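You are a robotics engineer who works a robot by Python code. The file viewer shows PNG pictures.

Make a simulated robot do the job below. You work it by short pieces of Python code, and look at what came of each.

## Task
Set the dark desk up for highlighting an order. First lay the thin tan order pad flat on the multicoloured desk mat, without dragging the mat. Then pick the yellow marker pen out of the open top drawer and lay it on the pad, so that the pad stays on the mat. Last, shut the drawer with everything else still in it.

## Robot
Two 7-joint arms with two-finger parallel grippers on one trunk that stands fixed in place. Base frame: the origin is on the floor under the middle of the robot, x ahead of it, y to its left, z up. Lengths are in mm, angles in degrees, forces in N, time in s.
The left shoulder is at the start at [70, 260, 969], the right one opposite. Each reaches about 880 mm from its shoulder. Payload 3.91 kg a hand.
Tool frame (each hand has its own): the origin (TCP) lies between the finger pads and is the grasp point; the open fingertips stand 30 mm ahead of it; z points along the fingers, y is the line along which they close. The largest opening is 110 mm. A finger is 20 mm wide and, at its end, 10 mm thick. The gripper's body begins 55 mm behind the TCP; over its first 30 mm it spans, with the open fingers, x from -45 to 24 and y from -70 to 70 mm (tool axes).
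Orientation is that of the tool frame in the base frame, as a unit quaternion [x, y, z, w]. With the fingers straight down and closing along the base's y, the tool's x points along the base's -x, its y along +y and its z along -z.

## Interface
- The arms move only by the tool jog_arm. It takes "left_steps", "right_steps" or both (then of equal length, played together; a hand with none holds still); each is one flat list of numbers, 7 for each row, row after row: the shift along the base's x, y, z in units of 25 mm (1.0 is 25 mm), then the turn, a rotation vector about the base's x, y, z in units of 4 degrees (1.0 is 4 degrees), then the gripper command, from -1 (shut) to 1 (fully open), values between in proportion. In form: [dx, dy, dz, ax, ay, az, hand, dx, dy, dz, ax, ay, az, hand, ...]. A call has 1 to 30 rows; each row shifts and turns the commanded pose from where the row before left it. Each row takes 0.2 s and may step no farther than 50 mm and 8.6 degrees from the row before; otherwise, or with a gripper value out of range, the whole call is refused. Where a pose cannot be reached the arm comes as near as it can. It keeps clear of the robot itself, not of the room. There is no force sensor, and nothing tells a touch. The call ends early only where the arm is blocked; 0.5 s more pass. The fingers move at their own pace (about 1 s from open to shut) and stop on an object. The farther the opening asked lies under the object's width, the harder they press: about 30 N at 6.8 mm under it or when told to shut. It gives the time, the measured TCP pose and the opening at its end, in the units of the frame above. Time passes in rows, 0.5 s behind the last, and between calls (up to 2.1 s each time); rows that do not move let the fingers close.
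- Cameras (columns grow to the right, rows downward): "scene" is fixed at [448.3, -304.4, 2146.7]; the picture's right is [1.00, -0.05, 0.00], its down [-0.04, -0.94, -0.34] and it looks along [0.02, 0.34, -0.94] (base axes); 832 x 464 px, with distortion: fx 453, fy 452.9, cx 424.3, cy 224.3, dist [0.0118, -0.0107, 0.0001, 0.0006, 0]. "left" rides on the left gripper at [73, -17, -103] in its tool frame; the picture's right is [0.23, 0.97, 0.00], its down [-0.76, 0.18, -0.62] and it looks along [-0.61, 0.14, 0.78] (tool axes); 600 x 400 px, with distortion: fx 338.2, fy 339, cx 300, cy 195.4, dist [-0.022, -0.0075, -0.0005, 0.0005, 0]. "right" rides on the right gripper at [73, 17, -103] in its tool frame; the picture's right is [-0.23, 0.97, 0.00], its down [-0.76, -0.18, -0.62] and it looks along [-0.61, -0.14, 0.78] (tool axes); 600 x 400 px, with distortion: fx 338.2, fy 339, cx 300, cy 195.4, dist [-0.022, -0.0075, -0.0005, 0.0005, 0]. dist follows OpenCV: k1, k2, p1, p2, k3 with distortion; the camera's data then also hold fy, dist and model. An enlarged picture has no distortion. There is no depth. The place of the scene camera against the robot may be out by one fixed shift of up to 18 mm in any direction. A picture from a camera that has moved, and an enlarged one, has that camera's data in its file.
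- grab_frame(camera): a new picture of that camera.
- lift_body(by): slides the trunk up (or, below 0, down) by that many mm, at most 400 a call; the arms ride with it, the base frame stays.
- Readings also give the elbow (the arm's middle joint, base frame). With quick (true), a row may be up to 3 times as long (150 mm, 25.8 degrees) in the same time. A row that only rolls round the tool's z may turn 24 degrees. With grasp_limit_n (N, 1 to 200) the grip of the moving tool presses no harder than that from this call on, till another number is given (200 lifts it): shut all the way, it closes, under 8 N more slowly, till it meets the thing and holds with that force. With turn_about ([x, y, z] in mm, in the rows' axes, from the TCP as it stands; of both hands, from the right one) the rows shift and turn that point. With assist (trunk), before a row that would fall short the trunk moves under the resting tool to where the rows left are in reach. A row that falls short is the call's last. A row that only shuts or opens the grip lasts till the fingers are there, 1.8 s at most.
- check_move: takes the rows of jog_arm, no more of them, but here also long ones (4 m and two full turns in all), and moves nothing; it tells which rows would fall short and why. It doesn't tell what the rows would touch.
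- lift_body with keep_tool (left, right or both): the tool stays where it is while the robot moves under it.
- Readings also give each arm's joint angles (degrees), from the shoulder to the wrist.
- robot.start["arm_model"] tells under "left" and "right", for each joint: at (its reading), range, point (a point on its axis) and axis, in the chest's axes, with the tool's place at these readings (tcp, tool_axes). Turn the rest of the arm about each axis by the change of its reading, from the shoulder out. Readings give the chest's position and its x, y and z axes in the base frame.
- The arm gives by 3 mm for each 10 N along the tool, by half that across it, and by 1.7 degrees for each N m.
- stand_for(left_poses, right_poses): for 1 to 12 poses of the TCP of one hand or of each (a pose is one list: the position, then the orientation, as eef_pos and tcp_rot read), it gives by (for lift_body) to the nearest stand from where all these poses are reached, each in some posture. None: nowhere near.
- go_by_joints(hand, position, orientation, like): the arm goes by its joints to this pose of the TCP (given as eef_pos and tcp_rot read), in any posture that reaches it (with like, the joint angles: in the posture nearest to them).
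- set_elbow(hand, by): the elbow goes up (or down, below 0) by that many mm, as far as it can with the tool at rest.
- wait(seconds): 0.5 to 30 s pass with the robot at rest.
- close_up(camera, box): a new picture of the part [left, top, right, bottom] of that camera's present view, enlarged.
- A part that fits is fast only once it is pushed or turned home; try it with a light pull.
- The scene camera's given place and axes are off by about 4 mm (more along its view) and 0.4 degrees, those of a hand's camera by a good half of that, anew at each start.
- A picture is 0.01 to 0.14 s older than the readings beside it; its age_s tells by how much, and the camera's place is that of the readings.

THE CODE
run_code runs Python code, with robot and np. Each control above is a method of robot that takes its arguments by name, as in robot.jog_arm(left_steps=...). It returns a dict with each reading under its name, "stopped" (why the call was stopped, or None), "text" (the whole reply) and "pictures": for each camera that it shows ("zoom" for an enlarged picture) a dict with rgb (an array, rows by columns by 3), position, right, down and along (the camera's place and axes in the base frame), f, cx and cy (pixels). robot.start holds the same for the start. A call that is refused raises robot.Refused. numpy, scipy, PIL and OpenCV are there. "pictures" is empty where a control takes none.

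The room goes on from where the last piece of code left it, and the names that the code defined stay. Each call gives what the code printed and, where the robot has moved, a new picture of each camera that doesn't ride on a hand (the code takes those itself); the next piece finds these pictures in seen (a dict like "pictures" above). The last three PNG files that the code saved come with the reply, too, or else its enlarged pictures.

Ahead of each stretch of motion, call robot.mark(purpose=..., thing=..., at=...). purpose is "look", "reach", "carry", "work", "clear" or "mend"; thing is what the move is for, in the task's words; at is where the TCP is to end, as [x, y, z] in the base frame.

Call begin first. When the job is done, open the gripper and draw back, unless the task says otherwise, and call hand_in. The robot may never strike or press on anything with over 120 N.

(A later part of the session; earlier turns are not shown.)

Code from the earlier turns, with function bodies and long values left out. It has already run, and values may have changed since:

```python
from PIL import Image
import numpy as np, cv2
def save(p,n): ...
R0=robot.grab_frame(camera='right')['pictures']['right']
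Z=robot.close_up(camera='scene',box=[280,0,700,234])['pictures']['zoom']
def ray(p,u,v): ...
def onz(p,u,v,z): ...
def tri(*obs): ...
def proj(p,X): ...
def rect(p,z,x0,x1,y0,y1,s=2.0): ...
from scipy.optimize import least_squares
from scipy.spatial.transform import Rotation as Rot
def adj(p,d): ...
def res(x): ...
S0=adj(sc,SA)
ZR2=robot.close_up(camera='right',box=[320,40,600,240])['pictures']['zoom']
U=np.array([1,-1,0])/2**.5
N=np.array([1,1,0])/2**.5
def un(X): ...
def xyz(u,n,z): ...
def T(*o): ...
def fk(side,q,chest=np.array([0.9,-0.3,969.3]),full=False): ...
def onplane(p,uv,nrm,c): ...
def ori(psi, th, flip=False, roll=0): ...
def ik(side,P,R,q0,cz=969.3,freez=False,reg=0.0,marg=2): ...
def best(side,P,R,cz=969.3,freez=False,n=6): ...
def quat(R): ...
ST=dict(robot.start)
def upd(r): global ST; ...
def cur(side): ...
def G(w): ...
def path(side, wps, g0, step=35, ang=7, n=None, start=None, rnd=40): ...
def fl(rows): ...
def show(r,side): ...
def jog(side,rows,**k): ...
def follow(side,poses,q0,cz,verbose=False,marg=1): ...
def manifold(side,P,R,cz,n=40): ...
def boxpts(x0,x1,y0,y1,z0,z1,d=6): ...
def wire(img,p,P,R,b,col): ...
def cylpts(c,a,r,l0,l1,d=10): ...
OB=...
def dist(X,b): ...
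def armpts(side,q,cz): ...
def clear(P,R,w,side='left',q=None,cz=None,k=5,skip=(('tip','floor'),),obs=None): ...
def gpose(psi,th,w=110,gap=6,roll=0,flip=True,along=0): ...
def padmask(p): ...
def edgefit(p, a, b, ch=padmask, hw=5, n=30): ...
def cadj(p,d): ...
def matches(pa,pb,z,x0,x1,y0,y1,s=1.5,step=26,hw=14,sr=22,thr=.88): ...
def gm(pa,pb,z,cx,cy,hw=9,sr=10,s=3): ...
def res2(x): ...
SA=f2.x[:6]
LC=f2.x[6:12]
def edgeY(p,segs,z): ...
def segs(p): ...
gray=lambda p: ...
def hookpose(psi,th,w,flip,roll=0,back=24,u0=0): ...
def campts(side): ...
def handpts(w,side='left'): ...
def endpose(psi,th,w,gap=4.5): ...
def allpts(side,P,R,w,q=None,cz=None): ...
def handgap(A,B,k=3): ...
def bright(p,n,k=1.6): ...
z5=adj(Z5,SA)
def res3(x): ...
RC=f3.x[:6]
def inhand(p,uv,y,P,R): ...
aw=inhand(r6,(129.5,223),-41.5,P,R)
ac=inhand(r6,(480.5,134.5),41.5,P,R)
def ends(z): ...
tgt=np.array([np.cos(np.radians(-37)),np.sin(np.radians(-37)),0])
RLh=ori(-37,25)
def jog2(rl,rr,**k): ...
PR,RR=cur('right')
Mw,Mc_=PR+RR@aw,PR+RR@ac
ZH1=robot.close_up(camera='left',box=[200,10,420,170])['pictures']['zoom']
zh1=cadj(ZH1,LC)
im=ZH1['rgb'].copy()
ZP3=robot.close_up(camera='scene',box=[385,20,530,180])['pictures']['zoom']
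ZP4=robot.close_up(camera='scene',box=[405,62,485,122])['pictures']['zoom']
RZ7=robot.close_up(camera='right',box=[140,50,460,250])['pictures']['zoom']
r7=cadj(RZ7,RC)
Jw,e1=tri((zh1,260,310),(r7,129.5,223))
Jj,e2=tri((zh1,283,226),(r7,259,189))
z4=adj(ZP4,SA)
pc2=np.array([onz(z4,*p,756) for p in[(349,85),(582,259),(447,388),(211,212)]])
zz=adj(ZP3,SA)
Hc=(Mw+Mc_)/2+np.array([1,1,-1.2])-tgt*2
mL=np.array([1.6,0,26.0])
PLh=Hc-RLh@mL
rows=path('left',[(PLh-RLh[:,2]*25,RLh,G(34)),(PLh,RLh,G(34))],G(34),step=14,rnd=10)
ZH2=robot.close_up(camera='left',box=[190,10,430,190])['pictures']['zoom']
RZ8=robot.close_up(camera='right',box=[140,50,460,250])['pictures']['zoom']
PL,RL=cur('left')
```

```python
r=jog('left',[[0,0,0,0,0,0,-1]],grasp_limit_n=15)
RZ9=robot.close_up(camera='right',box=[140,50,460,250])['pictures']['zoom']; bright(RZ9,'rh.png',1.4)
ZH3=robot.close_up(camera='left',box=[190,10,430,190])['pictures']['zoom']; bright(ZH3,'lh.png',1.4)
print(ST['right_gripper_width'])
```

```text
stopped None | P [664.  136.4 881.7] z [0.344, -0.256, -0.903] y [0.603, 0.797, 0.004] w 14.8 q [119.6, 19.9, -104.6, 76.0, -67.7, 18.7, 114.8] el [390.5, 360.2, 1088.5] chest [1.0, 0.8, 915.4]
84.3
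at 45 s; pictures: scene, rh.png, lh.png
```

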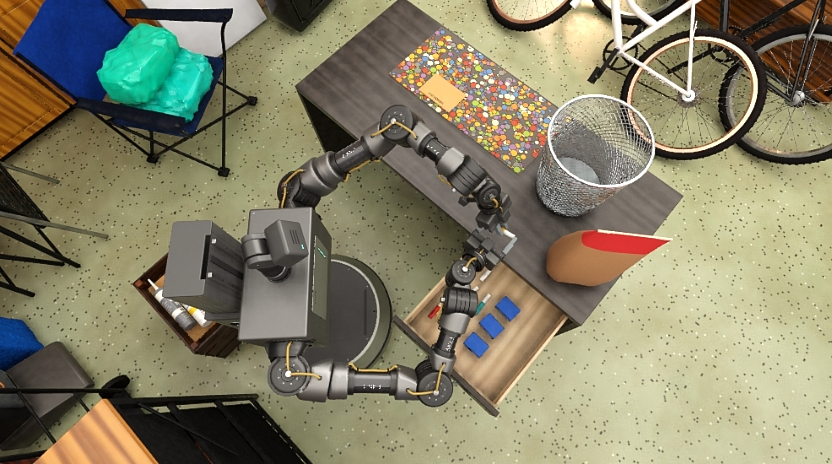

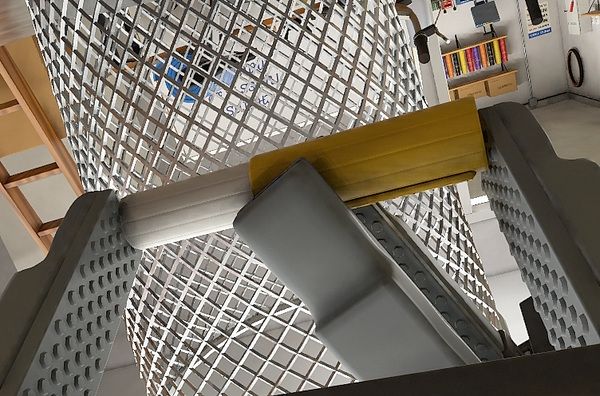

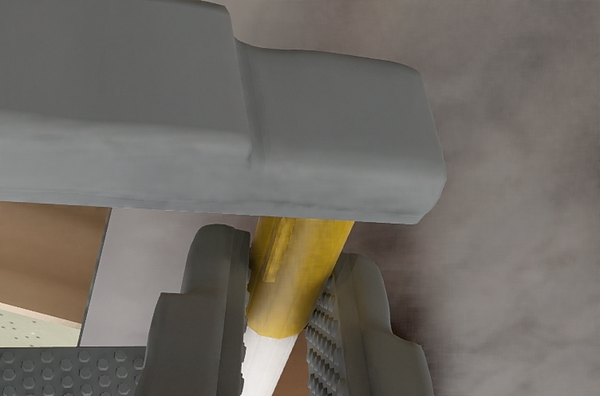

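```python
cz=ST['chest position'][2]; PR,RR=cur('right'); PL,RL=cur('left')
OB['handle']=(462,570,117,160,648,664); OB['panel']=(309,722,159,184,570,702)
for psi,th in((45,60),(30,55),(20,50),(30,50)):
    Rd=ori(psi,th); Pd=xyz(516,145,676)-Rd[:,2]*30
    rows=path('right',[(PR-RR[:,2]*70,RR,0),(xyz(490,150,810),Rd,0),(Pd,Rd,0),(Pd+N*404,Rd,0)],0,rnd=30); ps=list(path.poses)
    e,qs=follow('right',ps,ST['right_joint angles'],cz)
    el=np.array([fk('right',q,np.array([.9,-.3,cz]),True)[2][3] for q in qs])
    i=np.argmin([np.linalg.norm(p-Pd) for p,_ in ps])
    print(psi,th,e.max().round(1),qs[i],el[i],qs[-1],el[-1],el.min(0))
    print(robot.check_move(right_steps=fl(path('right',[(PR-RR[:,2]*70,RR,0),(xyz(490,150,810),Rd,0),(Pd,Rd,0),(Pd+N*404,Rd,0)],0,n=30,rnd=30)))['text'])
for uv in[(240,397),(330,450),(300,440),(110,400),(190,464)]: print(uv,[onz(S0,*uv,z) for z in(0,500,900)])
save(robot.close_up(camera='scene',box=[60,330,400,464])['pictures']['zoom'],'t.png')
```

```text
45 60 1.7 [  91.9   79.  -116.1  136.5   -9.6  -16.7   79.7] [ 170.9 -626.6  905.2] [  88.4   16.6 -107.5   75.5  -13.5  -11.1  100. ] [ 441.3 -340.2  895.6] [ 166.4 -627.9  845. ]
every row is in reach
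30 55 27.4 [ 115.2   67.  -146.   143.    -1.8  -39.8   94.3] [ 229.9 -602.1  962. ] [ 102.     5.4 -128.7   78.4  -16.4  -21.1  133.9] [ 445.4 -272.4  975.4] [ 223.7 -602.1  845. ]
right hand would fall short: row 12, 13, 14 (row 12: joint 4 at its end (1 is at the shoulder); short by 30.0 mm and 2.0 degrees; another posture of the arm reaches the last pose; with assist the robot looks for a place from which the rows are in reach)
20 50 36.2 [ 121.5   55.9 -146.   143.   -17.4  -46.3  123.2] [ 277.  -564.3 1011.9] [ 106.6   -3.  -134.1   75.3  -26.6  -18.2  153.3] [ 437.8 -218.7 1002.6] [ 265.5 -564.3  845. ]
right hand would fall short: row 12, 13, 14, 15 (row 12: joint 3, 4 at its end (1 is at the shoulder); short by 28.0 mm and 3.0 degrees; another posture of the arm reaches the last pose; with assist the robot looks for a place from which the rows are in reach)
30 50 21.4 [ 120.7   62.6 -146.   143.   -12.9  -38.7  107.4] [ 247.1 -588.3  990.1] [ 103.8    3.3 -129.4   75.4  -20.8  -14.4  136.9] [ 443.6 -258.5  986.5] [ 239.8 -588.3  845. ]
right hand would fall short: row 13, 14 (row 13: joint 3, 4 at its end (1 is at the shoulder); short by 34.0 mm and 3.0 degrees; another posture of the arm reaches the last pose; with assist the robot looks for a place from which the rows are in reach)
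(240, 397) [array([-409.4, -306.3,    0. ]), array([-214.5, -305.6,  500. ]), array([ -58.5, -305. ,  900. ])]
(330, 450) [array([  -4.4, -536.9,    0. ]), array([  96.3, -482.5,  500. ]), array([ 176.9, -439. ,  900. ])]
(300, 440) [array([-134.6, -492.1,    0. ]), array([  -3.6, -448.2,  500. ]), array([ 101.2, -413. ,  900. ])]
(110, 400) [array([-987. , -291.9,    0. ]), array([-657.6, -294.5,  500. ]), array([-394.2, -296.7,  900. ])]
(190, 464) [array([-597.7, -563.3,    0. ]), array([-359. , -502.8,  500. ]), array([-167.9, -454.4,  900. ])]
at 45 s; pictures: scene, t.png
```

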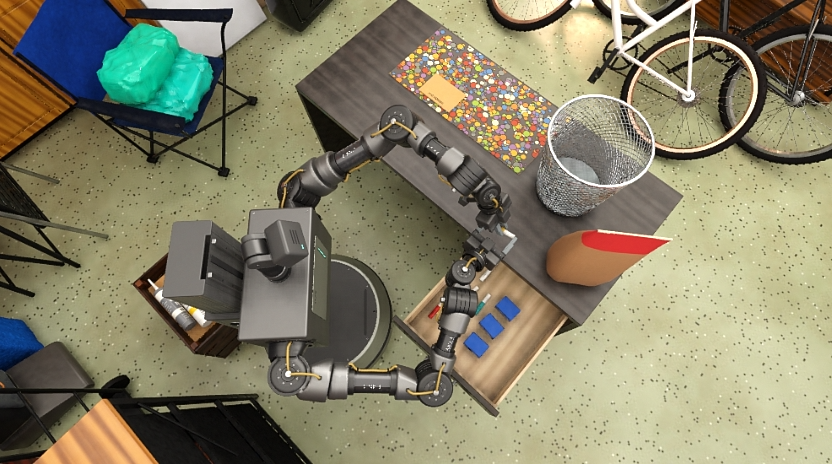

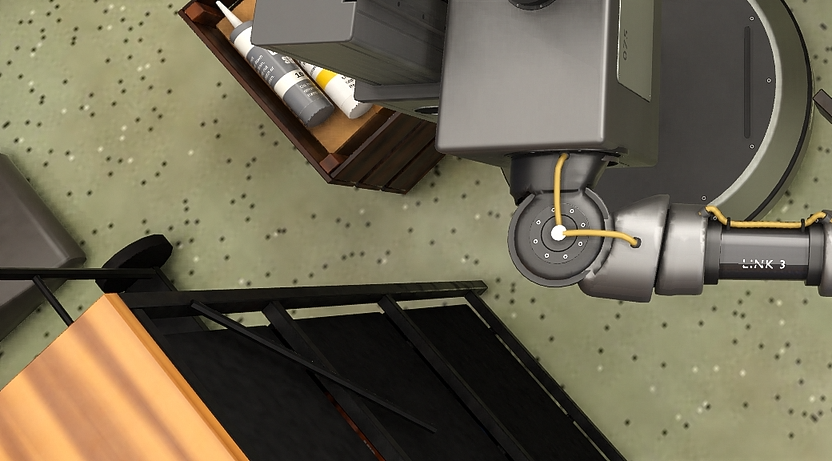

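```python
print([onz(S0,u_,463,0) for u_ in(320,360,400,450)])
for u_ in(580,640,680):
  for psi,th in((45,45),(32,45),(32,38),(25,45)):
    Rd=ori(psi,th); Pd=xyz(u_,145,676)-Rd[:,2]*30
    wp=[(PR-RR[:,2]*70,RR,0),(xyz(u_-20,150,790),Rd,0),(Pd,Rd,0),(Pd+N*404,Rd,0)]
    rows=path('right',wp,0,rnd=30); ps=list(path.poses)
    e,qs=follow('right',ps,ST['right_joint angles'],cz)
    A=np.concatenate([np.concatenate(list(armpts('right',q,cz).values())) for q in qs])
    i=np.argmin([np.linalg.norm(p-Pd) for p,_ in ps])
    ob={'top':OB['top'],'bag':OB['bag']}
    print(u_,psi,th,e.max().round(1),qs[i],'min y',A[:,1].min().round(),'min n',(A@N).min().round(),clear(Pd+N*404,Rd,0,'right',qs[-1],cz,1,obs=ob))
```

```text
[array([ -45.6, -584.6,    0. ]), array([ 123.9, -592.3,    0. ]), array([ 293.2, -599.9,    0. ]), array([ 504.5, -609.3,    0. ])]
580 45 45 0.0 [ 62.5  71.8 -58.6 124.8 -53.7  -7.   91.4] min y -676.0 min n -351.0 [(11.8, 'fing', 'top')]
580 32 45 0.0 [ 64.4  70.3 -60.6 131.2 -57.  -20.9 107.7] min y -672.0 min n -341.0 [(8.8, 'fing', 'top')]
580 32 38 0.0 [ 71.4  65.6 -62.4 129.1 -68.9 -17.1 114.5] min y -660.0 min n -313.0 [(3.6, 'fing', 'top')]
580 25 45 0.0 [ 66.9  68.2 -62.4 134.2 -61.7 -28.1 118.6] min y -666.0 min n -328.0 [(3.9, 'rail', 'top')]
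640 45 45 0.1 [ 63.1  70.6 -57.8 111.9 -54.6   0.1  82. ] min y -675.0 min n -347.0 [(11.8, 'fing', 'top')]
640 32 45 0.0 [ 63.1  70.8 -58.7 119.1 -54.3 -13.4  96.8] min y -674.0 min n -346.0 [(8.8, 'fing', 'top')]
640 32 38 0.1 [ 69.8  66.4 -60.6 116.4 -66.  -11.8 101.4] min y -663.0 min n -319.0 [(3.6, 'fing', 'top')]
640 25 45 0.0 [ 64.3  69.8 -59.8 122.3 -56.5 -20.8 105.6] min y -672.0 min n -339.0 [(3.9, 'rail', 'top')]
680 45 45 4.6 [ 65.2  69.2 -57.7 103.1 -56.9   4.6  76.3] min y -671.0 min n -338.0 [(11.8, 'fing', 'top')]
680 32 45 0.1 [ 64.1  70.2 -57.8 110.9 -55.   -8.4  91.1] min y -673.0 min n -344.0 [(8.8, 'fing', 'top')]
680 32 38 5.2 [ 70.6  66.1 -59.9 107.9 -66.1  -7.9  94.3] min y -663.0 min n -318.0 [(3.6, 'fing', 'top')]
680 25 45 0.1 [ 64.6  69.8 -58.5 114.4 -55.9 -15.7  99.3] min y -672.0 min n -341.0 [(3.9, 'rail', 'top')]
at 45 s; pictures: none, as the robot has not moved
```

```python
def with_q3(side,P,R,q,q3,cz):
    return least_squares(lambda x:np.r_[fk(side,x,np.array([.9,-.3,cz]))[0]-P,Rot.from_matrix(fk(side,x)[1]@R.T).as_rotvec()*300,(x[2]-q3)*3],q).x
Pb=PR-RR[:,2]*70
for q3 in(-95,-115,-135):
  qq=with_q3('right',Pb,RR,np.array(ST['right_joint angles']),q3,cz); print('elbow',fk('right',qq,np.array([.9,-.3,cz]),True)[2][3])
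  for u_,psi,th in((610,38,48),(650,38,48),(650,32,50)):
    Rd=ori(psi,th); Pd=xyz(u_,145,673)-Rd[:,2]*30
    wp=[(xyz(u_-20,150,790),Rd,0),(Pd,Rd,0),(Pd+N*404,Rd,0)]
    rows=path('right',wp,0,rnd=30,start=(Pb,RR)); ps=list(path.poses)
    e,qs=follow('right',ps,qq,cz)
    A=np.concatenate([np.concatenate(list(armpts('right',q,cz).values())) for q in qs])
    i=np.argmin([np.linalg.norm(p-Pd) for p,_ in ps])
    print(q3,u_,psi,th,e.max().round(1),qs[i],'min y',A[:,1].min().round(),'min n',(A@N).min().round(),clear(Pd+N*404,Rd,0,'right',qs[-1],cz,1,obs=ob))
print('left')
padc=pc2.mean(0); padc[2]=757
for psi in(-37,-20,0):
    RLp=ori(psi,25); PLp=padc+[0,0,7.7]-RLp@mL
    rows=path('left',[(PLp+[0,0,55]-N*10,RLp,-1),(PLp,RLp,-1)],-1); e,qs=follow('left',path.poses,ST['left_joint angles'],cz); print(psi,e.max(),qs[-1],robot.check_move(left_steps=fl(rows))['text'])
```

```text
elbow [ 427.9 -366.5  988.4]
-95 610 38 48 0.0 [  99.7   74.8 -109.   123.7  -32.7   -9.7   94.5] min y -678.0 min n -362.0 [(15.0, 'fing', 'top')]
-95 650 38 48 0.0 [  99.1   74.  -109.   115.4  -31.6   -3.5   90.3] min y -677.0 min n -357.0 [(15.0, 'fing', 'top')]
-95 650 32 50 0.0 [  97.8   74.8 -109.1  118.9  -29.   -11.1   94.5] min y -678.0 min n -363.0 [(15.5, 'fing', 'top')]
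elbow [ 410.6 -345.9 1061.5]
-115 610 38 48 0.0 [ 121.4   70.5 -138.4  123.9  -21.4   -9.1   96. ] min y -680.0 min n -359.0 [(15.0, 'fing', 'top')]
-115 650 38 48 0.0 [ 120.3   69.5 -138.8  115.7  -19.7   -2.5   93.2] min y -678.0 min n -355.0 [(15.0, 'fing', 'top')]
-115 650 32 50 0.0 [ 119.2   70.5 -138.4  119.1  -18.   -10.4   96.8] min y -679.0 min n -360.0 [(15.5, 'fing', 'top')]
elbow [ 383.6 -297.3 1127.3]
-135 610 38 48 0.0 [ 126.1   68.3 -146.   123.9  -17.4   -9.    96.5] min y -678.0 min n -356.0 [(15.0, 'fing', 'top')]
-135 650 38 48 0.0 [ 124.7   67.4 -146.   115.8  -15.8   -2.2   94.2] min y -676.0 min n -352.0 [(15.0, 'fing', 'top')]
-135 650 32 50 0.0 [ 123.9   68.4 -146.   119.2  -14.   -10.2   97.6] min y -678.0 min n -356.0 [(15.5, 'fing', 'top')]
left
-37 2.9045323598764607 [ 117.5   54.1 -145.4   26.8  -76.2   58.8   28.5] left hand would fall short: row 19 (row 19: joint 3, 5 at its end (1 is at the shoulder); short by 10.0 mm and 1.0 degrees; another posture of the arm reaches the last pose; with assist the robot looks for a place from which the rows are in reach)
-20 0.008575521496805636 [ 125.3   66.7 -126.2   49.2  -75.7   27.9   54.7] every row is in reach
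0 0.003648012325199705 [ 127.    72.3 -119.9   63.3  -75.    11.5   81.5] every row is in reach
at 45 s; pictures: scene
```

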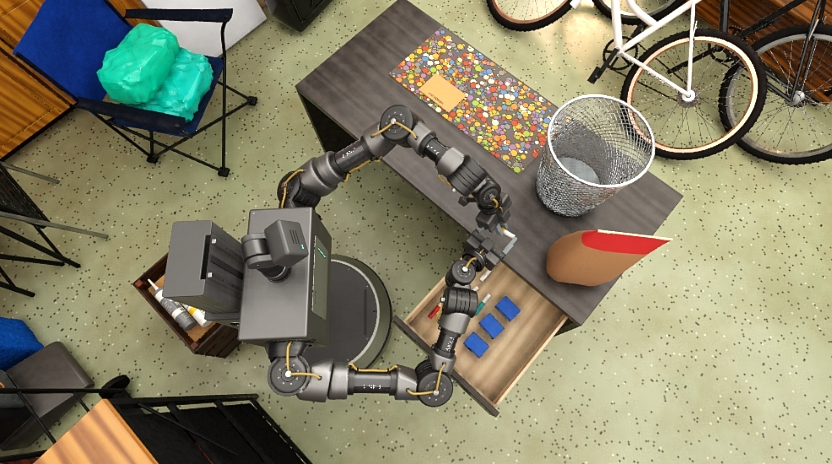

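```python
a=rect(R0,0,-200,900,-1200,-200,.5); b=rect(S0,0,-200,900,-1200,-200,.5)
im=np.where(b.sum(2,keepdims=True)>0,b,a).copy()
for x_,y_ in[(210,-610)]: cv2.circle(im,(int((x_+200)*.5),int((-200-y_)*.5)),40,(255,0,0),1)
Image.fromarray(im).save('t.png')
```

```text
at 45 s; pictures: t.png
```

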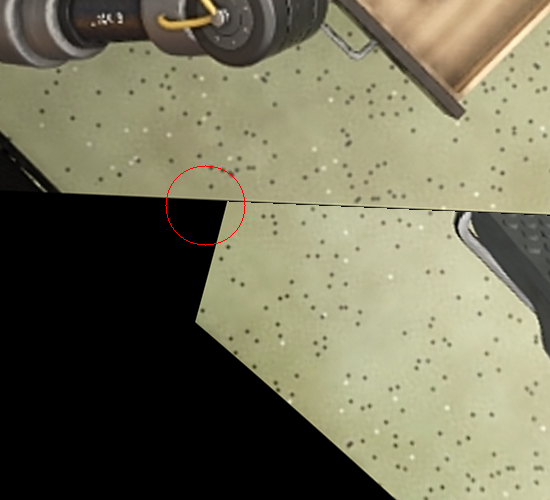

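```python
PR,RR=cur('right'); Pb=PR-RR[:,2]*45
robot.mark(purpose='clear',thing='yellow marker pen',at=[float(v) for v in Pb])
rows=np.r_[[[0,0,0,0,0,0,G(102)]],path('right',[(Pb,RR,G(102))],G(102),n=3)]
r=jog('right',rows)
ZH4=robot.close_up(camera='left',box=[190,0,430,200])['pictures']['zoom']; bright(ZH4,'lh.png',1.3)
RZ10=robot.close_up(camera='right',box=[150,60,430,240])['pictures']['zoom']; bright(RZ10,'rh.png',1.3)
print(ST['left_gripper_width'])
```

```text
stopped None | P [627.1  81.5 881. ] z [0.655, 0.702, -0.279] y [-0.716, 0.695, 0.066] w 102.2 q [77.0, 13.8, -59.2, 100.9, -44.3, -39.2, 97.7] el [438.1, -325.7, 845.6] chest [1.0, 0.8, 915.4]
14.8
at 46 s; pictures: scene, lh.png, rh.png
```

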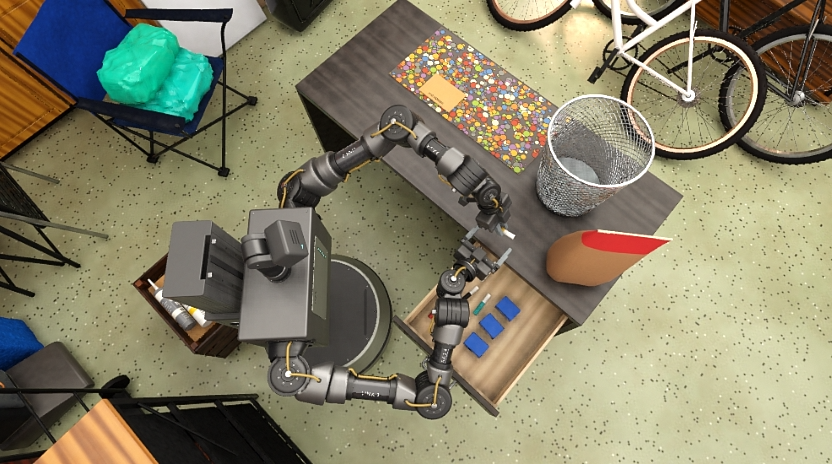

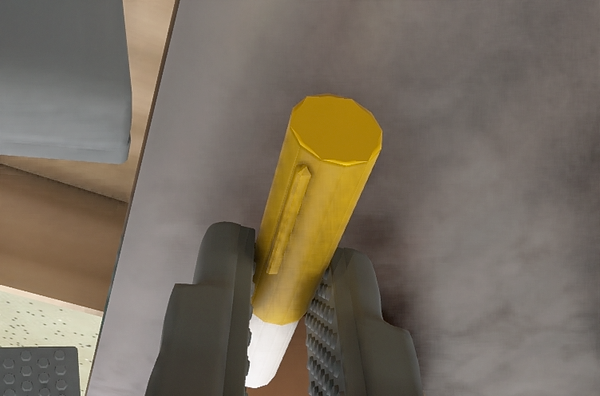

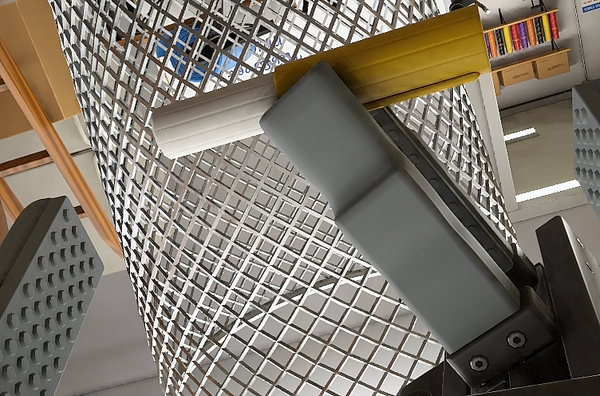

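```python
PL,RL=cur('left'); r10=cadj(RZ10,RC); z4h=cadj(ZH4,LC)
cw=inhand(r10,(161,134),0,PL,RL); cc=inhand(r10,(485,39),0,PL,RL); print(cw,cc,np.linalg.norm(cw-cc))
Xc,e=tri((r10,485,39),(z4h,336,129)); Xw,e2=tri((r10,161,134),(z4h,258,370)); print((Xc-PL)@RL,e,(Xw-PL)@RL,e2,Xc,Xw,np.linalg.norm(Xc-Xw))
# finger's own corners seen from the right camera, outer face
print(inhand(r10,(322,60),-16,PL,RL),inhand(r10,(256,122),-16,PL,RL))
```

```text
[-36.4   0.   44. ] [40.4  0.   8.1] 84.76579211782364
[40.5  0.3  8.1] [0.1, 0.1] [-37.4   3.   44.6] [0.4, 0.4] [637.9 156.6 856.8] [708.2 106.8 857.3] 86.08565243717055
[ 12.1 -16.   29. ] [ -8.9 -16.   29. ]
at 46 s; pictures: none, as the robot has not moved
```

```python
mL=(cw+cc)/2; RLp=ori(-18,25.05); PLp=padc+[0,0,7.8]-RLp@mL; print(PLp)
Rd=ori(40,50); Pd=xyz(600,136,673)-Rd[:,2]*30
PR,RR=cur('right'); cz=ST['chest position'][2]
n=20
rowsL=path('left',[(PLp+[0,0,62]-N*12+U*12,RLp,-1),(PLp+[0,0,14],RLp,-1)],-1,n=n,rnd=30); pl=list(path.poses)
rowsR=path('right',[(xyz(585,135,800),Rd,-1),(Pd,Rd,-1)],G(102),n=n,rnd=40); pr=list(path.poses)
el,ql=follow('left',pl,ST['left_joint angles'],cz); er,qr=follow('right',pr,ST['right_joint angles'],cz); print(el.max(),er.max())
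cl=min(clear(*pl[i],15,'left',ql[i],cz,1,skip=[('tip','top'),('fing','top')]) for i in range(n)); cr=[clear(*pr[i],(rowsR[i,6]+1)*55+10,'right',qr[i],cz,1) for i in range(n)]
print(cl,cr,np.abs(rowsL[:,:3]).sum(1).max())
print(np.linalg.norm(rowsL[:,:3],axis=1).max()*25,np.linalg.norm(rowsR[:,:3],axis=1).max()*25)
print(robot.check_move(left_steps=fl(rowsL),right_steps=fl(rowsR))['text'])
```

```text
[520.9 705.1 789.2]
0.008727059485699558 0.004571060796374111
[(77.6, 'rail', 'basket')] [[(84.3, 'elb', 'panel')], [(94.0, 'elb', 'panel')], [(109.3, 'elb', 'panel')], [(122.3, 'tip', 'top')], [(122.7, 'cam', 'panel')], [(108.8, 'cam', 'panel')], [(100.6, 'cam', 'panel')], [(98.3, 'cam', 'panel')], [(98.2, 'cam', 'panel')], [(99.8, 'cam', 'panel')], [(104.4, 'cam', 'panel')], [(104.8, 'tip', 'panel')], [(88.7, 'tip', 'panel')], [(78.6, 'tip', 'panel')], [(67.0, 'tip', 'panel')], [(48.6, 'tip', 'panel')], [(26.8, 'tip', 'panel')], [(12.1, 'tip', 'panel')], [(13.8, 'tip', 'panel')], [(14.6, 'tip', 'handle')]] 1.759338225600868
34.5461808245677 29.73504951804892
every row is in reach
at 46 s; pictures: scene
```

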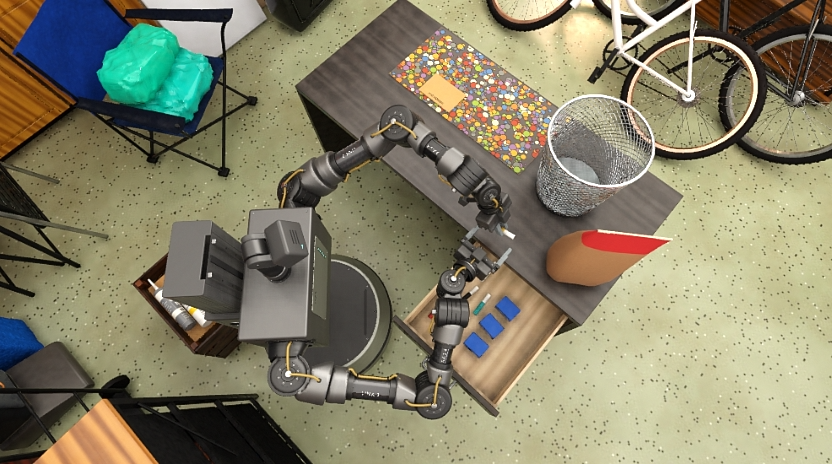

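```python
Pd=xyz(605,134,673)-Rd[:,2]*30
rowsR=path('right',[(xyz(597,106,790),Rd,-1),(Pd,Rd,-1)],G(102),n=n,rnd=40); pr=list(path.poses)
er,qr=follow('right',pr,ST['right_joint angles'],cz); print(er.max(),min(clear(*pr[i],(rowsR[i,6]+1)*55+10,'right',qr[i],cz,1) for i in range(n)), min((np.concatenate(list(armpts('right',q,cz).values()))@N).min() for q in qr))
ck=robot.check_move(left_steps=fl(rowsL),right_steps=fl(rowsR))['text']; print(ck)
if 'short' not in ck:
    robot.mark(purpose='carry',thing='yellow marker pen',at=[float(v) for v in PLp])
    r=jog2(rowsL,rowsR)
    LP=robot.grab_frame(camera='left')['pictures']['left']; save(LP,'lh.png')
    ZP5=robot.close_up(camera='scene',box=[395,45,495,125])['pictures']['zoom']; save(ZP5,'zp4.png')
```

```text
0.0039134021578426555 [(17.3, 'tip', 'panel')] -390.03154598622535
every row is in reach
stopped None | P [521.6 704.6 802.7] z [0.399, -0.13, -0.908] y [0.308, 0.952, -0.001] w 14.8 q [129.5, 65.7, -130.9, 50.2, -75.3, 28.8, 58.4] el [222.6, 594.8, 1013.5] chest [1.0, 0.8, 915.1]
stopped None | P [ 503.6 -346.4  693.7] z [0.587, 0.492, -0.642] y [-0.639, 0.769, 0.005] w 0.0 q [51.1, 77.6, -54.9, 123.6, -41.0, -8.0, 86.4] el [164.4, -625.2, 863.5] chest [1.0, 0.8, 915.1]
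at 51 s; pictures: scene, lh.png, zp4.png
```

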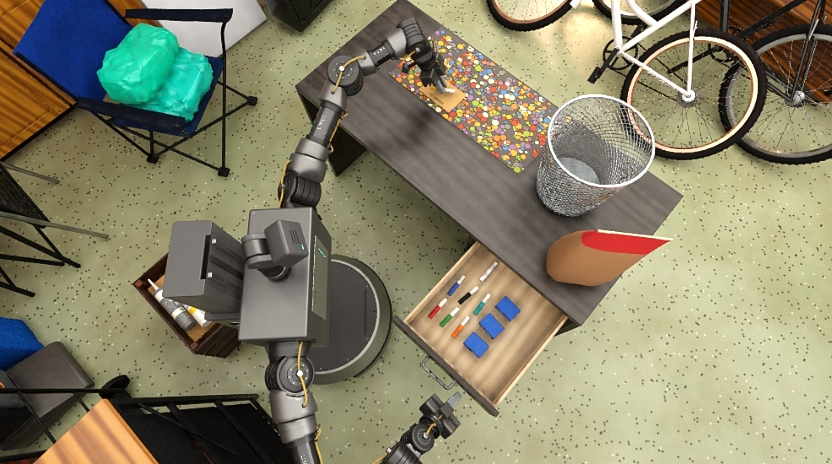

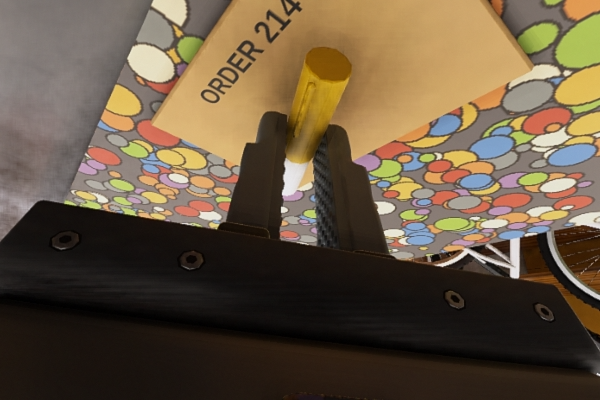

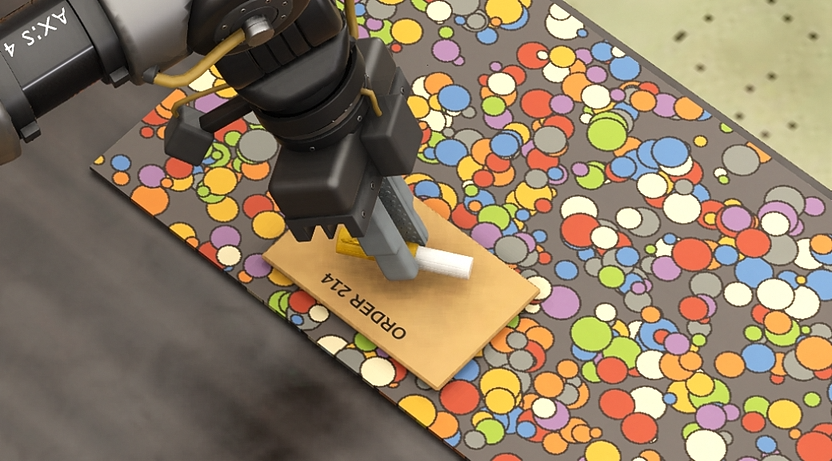

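```python
PL,RL=cur('left'); lp=cadj(LP,LC)
for z in(752,754,756,758):
    a_,b_=onz(lp,151,123,z),onz(lp,533.5,69,z); print(z,un(a_),un(b_),np.linalg.norm(a_-b_))
print(np.hypot(148,99.3), 'marker',un(PL+RL@cw),un(PL+RL@cc))
ZH5=robot.close_up(camera='left',box=[190,0,430,200])['pictures']['zoom']
Image.fromarray(np.hstack([ZH4['rgb'],ZH5['rgb']])).save('lh.png')
```

```text
752 [-44.8 823.8 752. ] [-197.5  926.1  752. ] 183.81620089871234
754 [-47.9 823.5 754. ] [-197.9  923.9  754. ] 180.56166913645413
756 [-50.9 823.1 756. ] [-198.3  921.7  756. ] 177.3071373741958
758 [-54.  822.7 758. ] [-198.7  919.6  758. ] 174.05260561193765
178.2259520945252 marker [-83.5 890.5 778. ] [-159.   851.9  778.4]
at 51 s; pictures: lh.png
```

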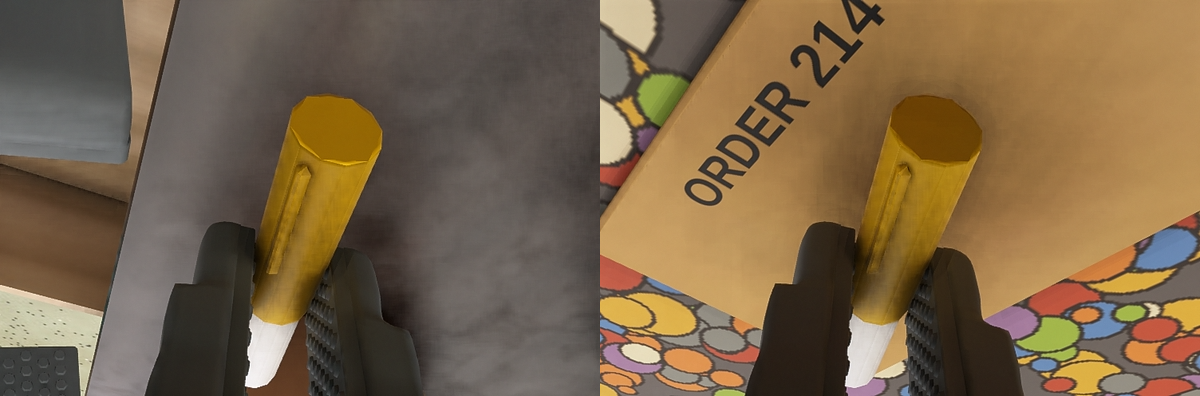

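```python
rows=np.array([[0,0,-d/25,0,0,0,-1] for d in(5,5,2.4,0.9)])
r=jog('left',rows); PL,RL=cur('left'); print(un(PL+RL@cw),un(PL+RL@cc))
robot.mark(purpose='clear',thing='yellow marker pen',at=[float(v) for v in PL+[-40,-50,90]])
r=jog('left',[[0,0,0,0,0,0,G(22)],[0,0,0,0,0,0,G(36)]])
ZH6=robot.close_up(camera='left',box=[190,0,430,200])['pictures']['zoom']; bright(ZH6,'lh.png',1.3)
```

```text
stopped None | P [521.6 705.9 790.6] z [0.401, -0.129, -0.907] y [0.304, 0.953, -0.002] w 14.8 q [128.1, 66.8, -129.9, 51.6, -73.9, 28.0, 59.2] el [217.3, 596.1, 1005.5] chest [0.9, 0.7, 915.1]
[-84.5 891.6 766. ] [-159.8  852.7  766.3]
stopped None | P [521.8 706.  790.1] z [0.401, -0.129, -0.907] y [0.304, 0.953, -0.002] w 35.7 q [128.0, 66.7, -129.9, 51.5, -73.9, 28.0, 59.1] el [217.3, 596.1, 1005.5] chest [0.9, 0.8, 915.1]
at 53 s; pictures: scene, lh.png
```

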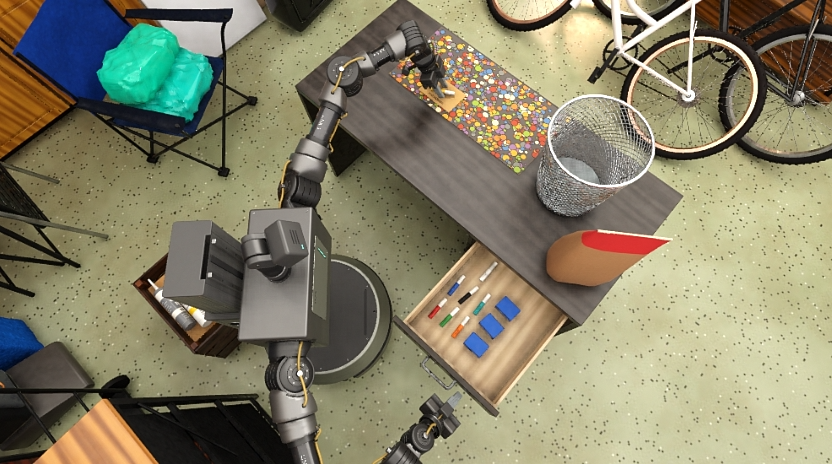

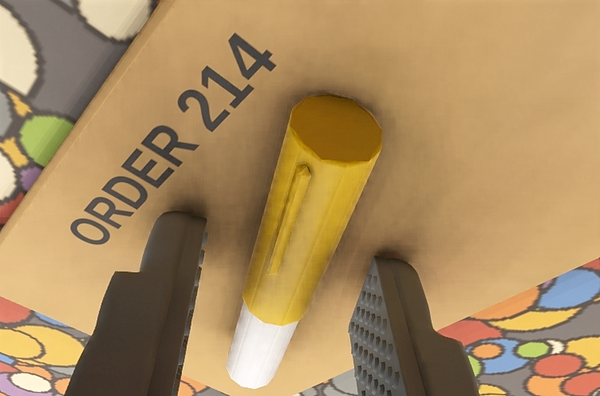

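```python
PL,RL=cur('left')
Pc=np.array([415,650,875.])
rows=path('left',[(PL-RL[:,2]*40,RL,G(40)),(Pc,RL,1)],G(36),step=28,rnd=15)
ck=robot.check_move(left_steps=fl(rows))['text']; print(ck,len(rows))
if 'short' not in ck:
    robot.mark(purpose='clear',thing='yellow marker pen',at=[float(v) for v in Pc])
    r=jog('left',rows)
RD=robot.grab_frame(camera='right')['pictures']['right']; bright(RD,'rh.png',1.8)
ZD=robot.close_up(camera='scene',box=[385,290,545,430])['pictures']['zoom']; bright(ZD,'zd.png',1.3)
ZP6=robot.close_up(camera='scene',box=[395,45,495,125])['pictures']['zoom']; save(ZP6,'zp4.png')
```

```text
left hand would fall short: row 6, 7, 8 (row 6: joint 3, 5 at its end (1 is at the shoulder); short by 26.0 mm and 0.0 degrees; another posture of the arm reaches the last pose; with assist the robot looks for a place from which the rows are in reach) 8
at 53 s; pictures: scene, rh.png, zd.png, zp4.png
```

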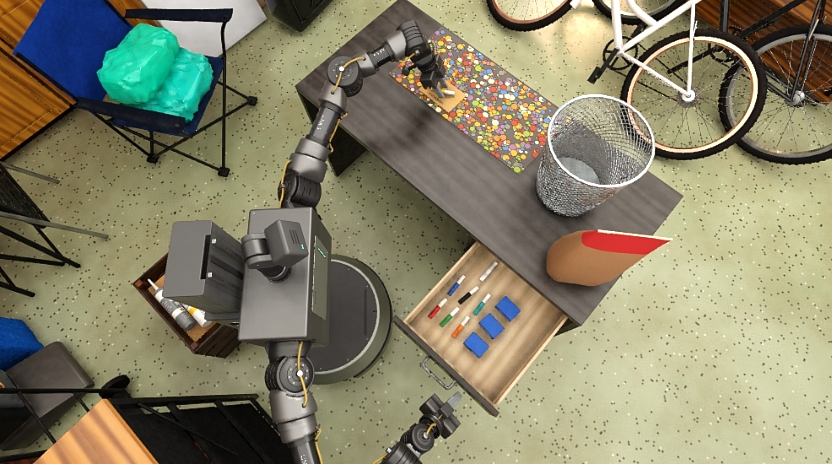

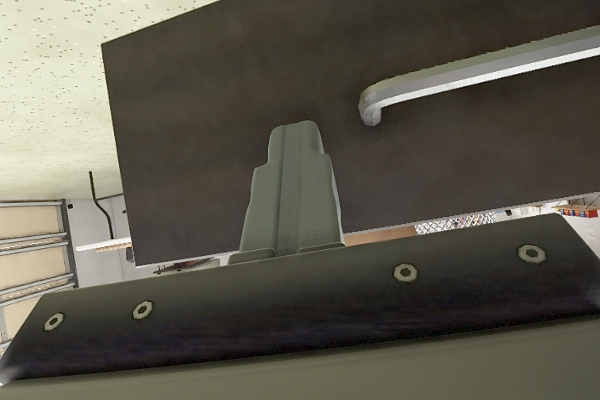

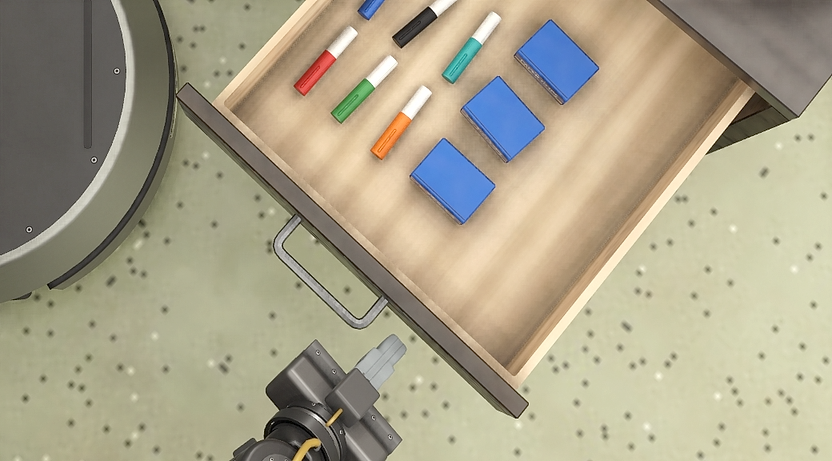

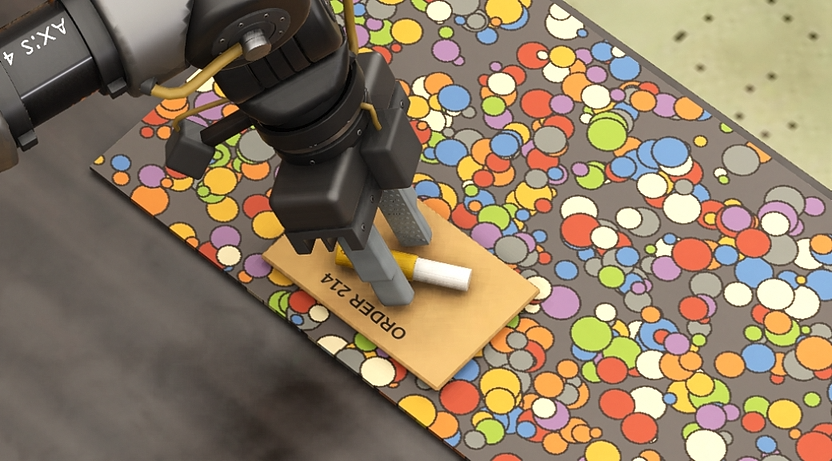

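```python
Rc=ori(-22,45); Pc=np.array([450,650,880.])
rows=path('left',[(PL-RL[:,2]*40,RL,G(40)),(Pc,Rc,1)],G(36),step=26,rnd=15)
cz=ST['chest position'][2]; e,qs=follow('left',path.poses,ST['left_joint angles'],cz); print(e,[clear(*path.poses[i],110,'left',qs[i],cz,1) for i in(3,-1)])
ck=robot.check_move(left_steps=fl(rows))['text']; print(ck,len(rows))
if 'short' not in ck:
    robot.mark(purpose='clear',thing='yellow marker pen',at=[float(v) for v in Pc])
    r=jog('left',rows)
rd=cadj(RD,RC); zd_=adj(ZD,SA)
print('panel corner',T((rd,135,265),(zd_,519,417)),[un(onplane(rd,p,N,160)) for p in[(135,265),(101,45),(345,233),(600,192),(370,120)]])
print(un(onz(zd_,519,417,703)),un(onz(zd_,178,96,703)))
PR,RR=cur('right'); print('tip',un(PR+RR@[-10,0,30]),un(PR+RR@[10,0,30]))
ZP6=robot.close_up(camera='scene',box=[395,45,495,125])['pictures']['zoom']; save(ZP6,'zp4.png')
```

```text
[ 0.   0.   0.   0.   0.   0.   7.9 11.5] [[(61.2, 'tip', 'top')], [(101.7, 'tip', 'top')]]
left hand would fall short: row 7, 8 (row 7: joint 1, 5 at its end (1 is at the shoulder); short by 9.0 mm and 2.0 degrees; another posture of the arm reaches the last pose; with assist the robot looks for a place from which the rows are in reach) 8
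panel corner (array([719.3, 159.8, 716.8]), [0.2, 0.2]) [array([719.8, 160. , 716.8]), array([719.3, 160. , 581.8]), array([593.7, 160. , 717.3]), array([481.3, 160. , 717.5]), array([571.4, 160. , 664.7])]
[721.1 160.6 703. ] [299.8 160.6 703. ]
tip [603.9 140.4 681.9] [602.6 127.6 666.6]
at 53 s; pictures: scene, zp4.png
```

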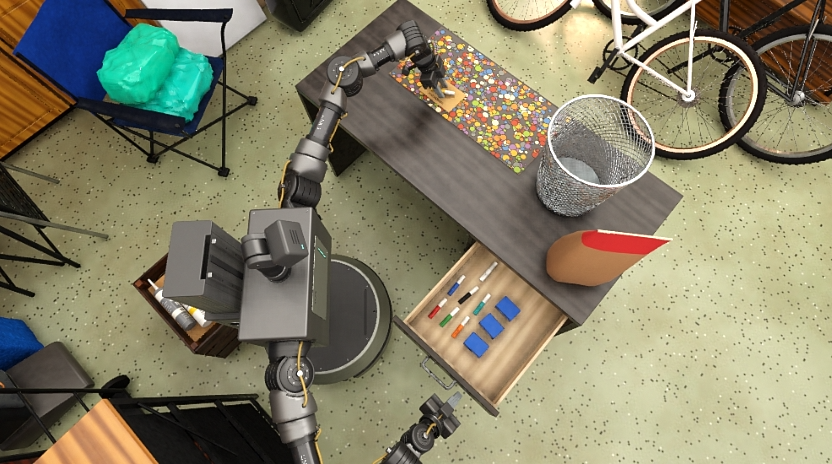

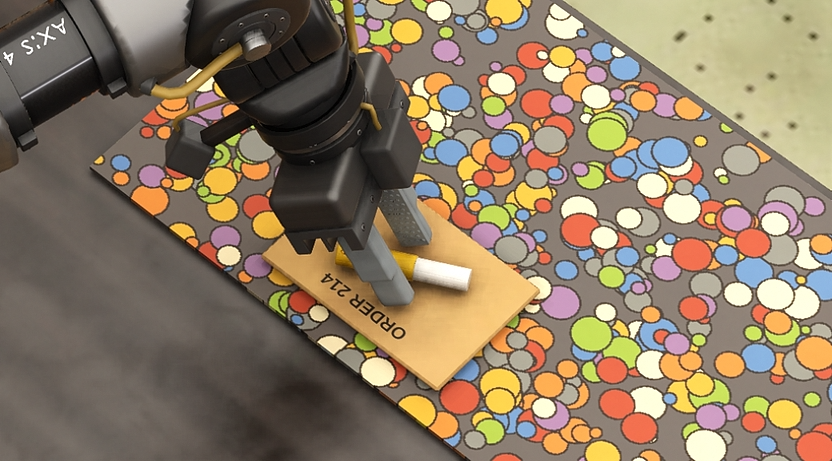

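```python
for Pc,Rc in[(np.array([490,690,885.]),ori(-22,35)),(np.array([500,700,890.]),RL),(np.array([490,705,875.]),RL)]:
    rows=path('left',[(PL-RL[:,2]*40,RL,G(40)),(Pc,Rc,1)],G(36),step=22,rnd=15)
    e,qs=follow('left',path.poses,ST['left_joint angles'],cz)
    ck=robot.check_move(left_steps=fl(rows))['text']; print(Pc,e.max(),ck,len(rows))
    if 'short' not in ck:
        robot.mark(purpose='clear',thing='yellow marker pen',at=[float(v) for v in Pc])
        r=jog('left',rows); break
ZP6=robot.close_up(camera='scene',box=[395,45,495,125])['pictures']['zoom']; save(ZP6,'zp4.png')
LQ=robot.grab_frame(camera='left')['pictures']['left']; save(LQ,'lh.png')
```

```text
[490. 690. 885.] 0.003340182132566464 every row is in reach 7
stopped None | P [487.4 688.5 885.8] z [0.531, -0.215, -0.819] y [0.376, 0.927, 0.001] w 109.8 q [147.7, 72.4, -129.8, 58.7, -83.4, 26.3, 55.4] el [157.4, 613.9, 1023.4] chest [0.4, 0.5, 917.4]
at 55 s; pictures: scene, zp4.png, lh.png
```

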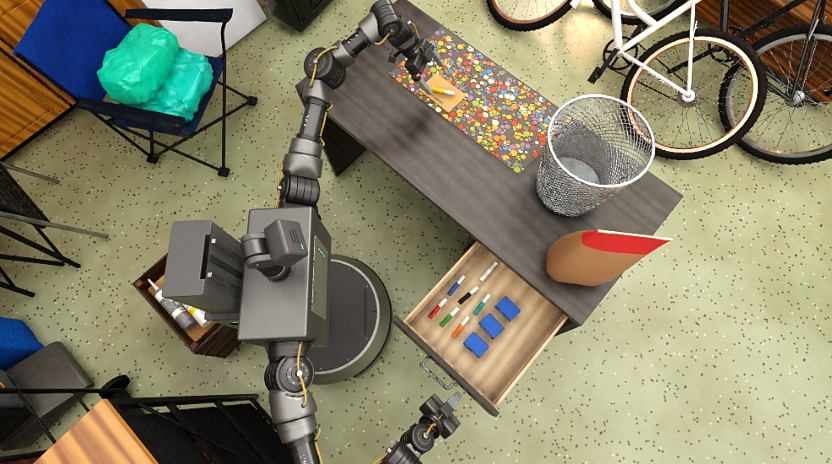

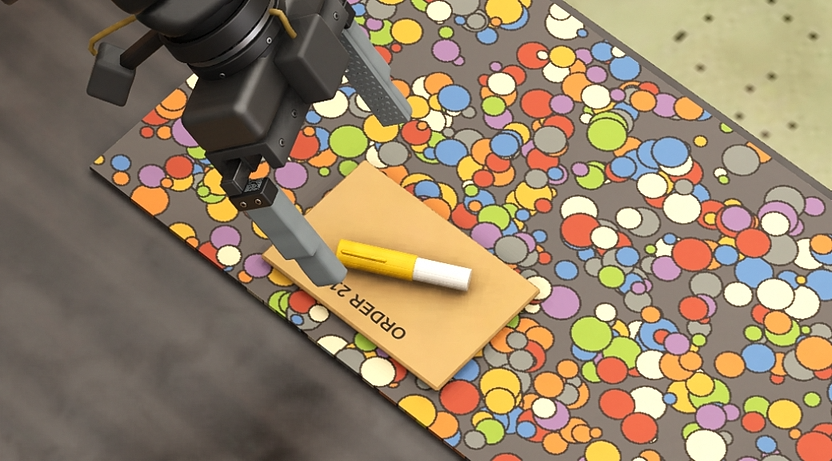

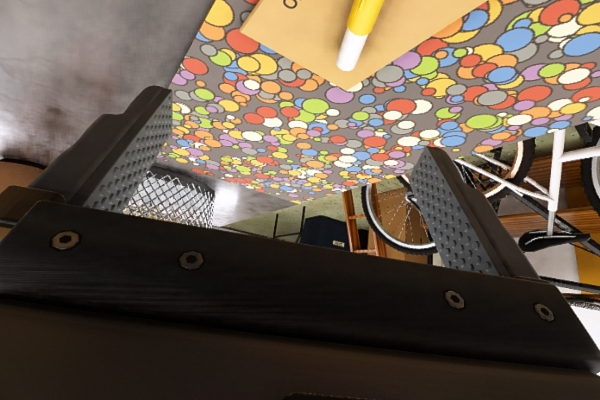

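```python
zr2=cadj(ZR2,RC)
for uv in[(204,145),(147,48),(153,46),(212,148)]: print(uv,[un(onplane(zr2,uv,U,u_)) for u_ in(298,302,306)],un(onz(zr2,*uv,0)))
print(un(onz(zd_,519,417,717)),un(onz(zd_,178,96,717)),un(onz(zd_,528,403,717)))
print('lower drawer right edge',[un(onplane(z5,p,U,719.5)) for p in[(525,440),(655,385),(712,426),(590,461)]])
print('wall dir',un(onz(zd_,518,383,696)),un(onz(zd_,755,95,696)))
PR,RR=cur('right'); cz=ST['chest position'][2]
steps=[6,8,7,8,12,16,20]+[22]*11+[18,14,9,4]; print(sum(steps),len(steps),140.4+sum(steps))
rowsP=np.array([list(N*d/25)+[0,0,0,-1] for d in steps])
ps=[(PR+N*d,RR) for d in list(np.cumsum(steps))+[385,410]]
e,qs=follow('right',ps,ST['right_joint angles'],cz); print(e.max(),qs[-1],clear(*ps[-1],0,'right',qs[-1],cz,2,obs=ob))
print(robot.check_move(right_steps=fl(np.r_[rowsP,[list(N*45/25)+[0,0,0,-1]]]))['text'])
```

```text
(204, 145) [array([298. , 509.6, 418.9]), array([302. , 520.7, 398.8]), array([306. , 531.8, 378.7])] [381.3 741.4   0. ]
(147, 48) [array([298. , 519.9,  88.8]), array([302. , 531.4,  58. ]), array([306. , 542.9,  27.1])] [309.5 553.    0. ]
(153, 46) [array([298. , 545.5,  35.3]), array([302. , 557.8,   2.7]), array([306. , 570.1, -29.9])] [302.3 558.9   0. ]
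(212, 148) [array([298. , 524.3, 409.3]), array([302. , 535.9, 388.9]), array([306. , 547.5, 368.5])] [378.2 756.9   0. ]
[719.1 159.9 717. ] [301.9 159.9 717. ] [717.8 174.1 717. ]
lower drawer right edge [array([719.5, 519.8, 611.2]), array([719.5, 517.9, 755.9]), array([719.5, 481.3, 879.5]), array([719.5, 489.3, 748.4])]
wall dir [703.4 182.3 696. ] [708.5 534.5 696. ]
364 22 504.4
0.006658069797193458 [ 77.   12.3 -68.   51.6 -45.3 -12.5  72.2] [(19.5, 'fing', 'top'), (27.7, 'tip', 'top')]
every row is in reach
at 55 s; pictures: scene
```

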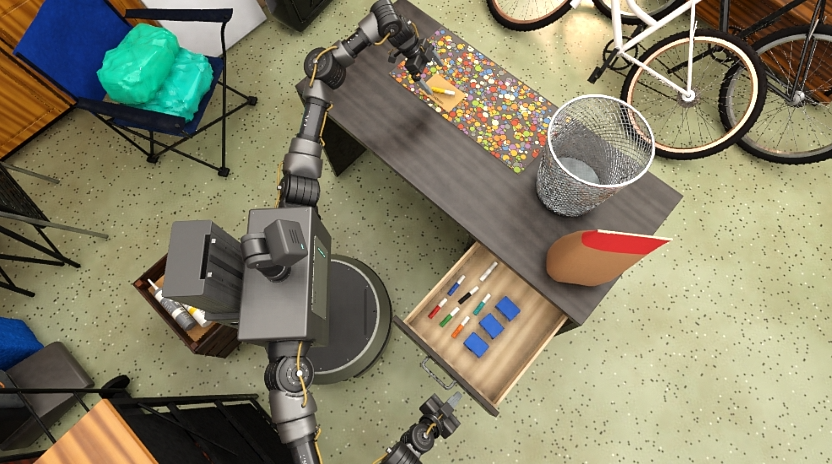

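```python
steps=[7,8,6,7,12,16,20]+[23]*11+[19,14,9,4]; print(140.4+sum(steps))
rowsP=np.array([list(N*d/25)+[0,0,0,-1] for d in steps])
robot.mark(purpose='work',thing='top drawer',at=[float(v) for v in PR+N*402])
r=jog('right',rowsP); PR,RR=cur('right'); print('tip',un(PR+RR@[-10,0,30]))
RD2=robot.grab_frame(camera='right')['pictures']['right']; bright(RD2,'rh.png',2.0)
ZD2=robot.close_up(camera='scene',box=[450,225,600,350])['pictures']['zoom']; bright(ZD2,'zd.png',1.6)
```

```text
515.4
stopped None | P [768.5 -84.3 693.1] z [0.583, 0.49, -0.648] y [-0.64, 0.768, 0.005] w 0.0 q [74.7, 18.6, -65.2, 62.8, -48.5, -16.2, 75.1] el [429.8, -354.3, 830.2] chest [-1.0, 0.0, 913.6]
tip [605.6 513.  681.3]
at 60 s; pictures: scene, rh.png, zd.png
```

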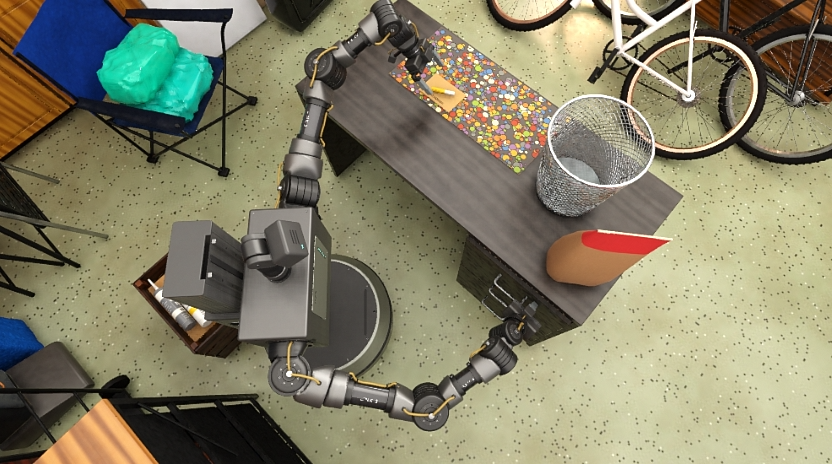

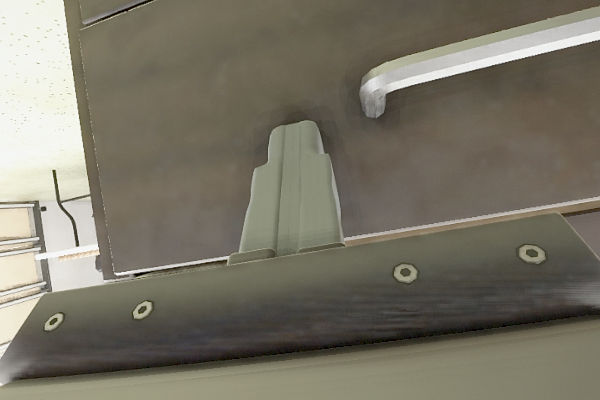

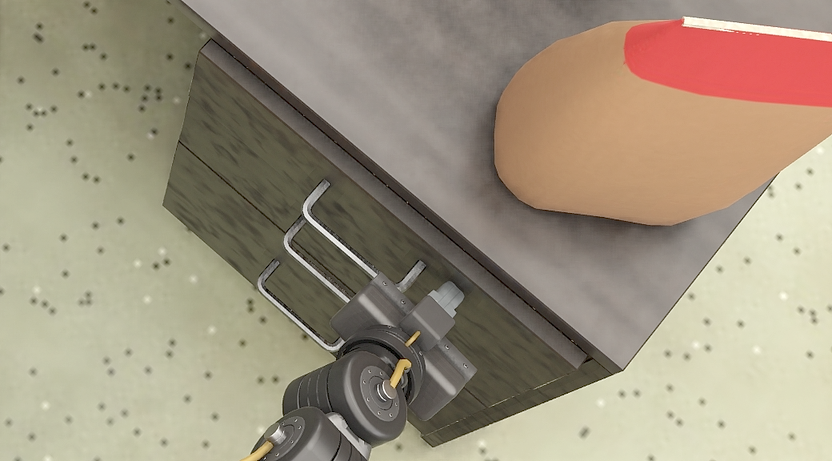

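```python
E1=robot.close_up(camera='right',box=[50,0,170,70])['pictures']['zoom']; bright(E1,'e1.png',2.0)
E2=robot.close_up(camera='scene',box=[515,305,585,350])['pictures']['zoom']; bright(E2,'e2.png',2.2)
E3=robot.close_up(camera='scene',box=[445,228,515,298])['pictures']['zoom']; bright(E3,'e3.png',2.2)
```

```text
at 60 s; pictures: e1.png, e2.png, e3.png
```

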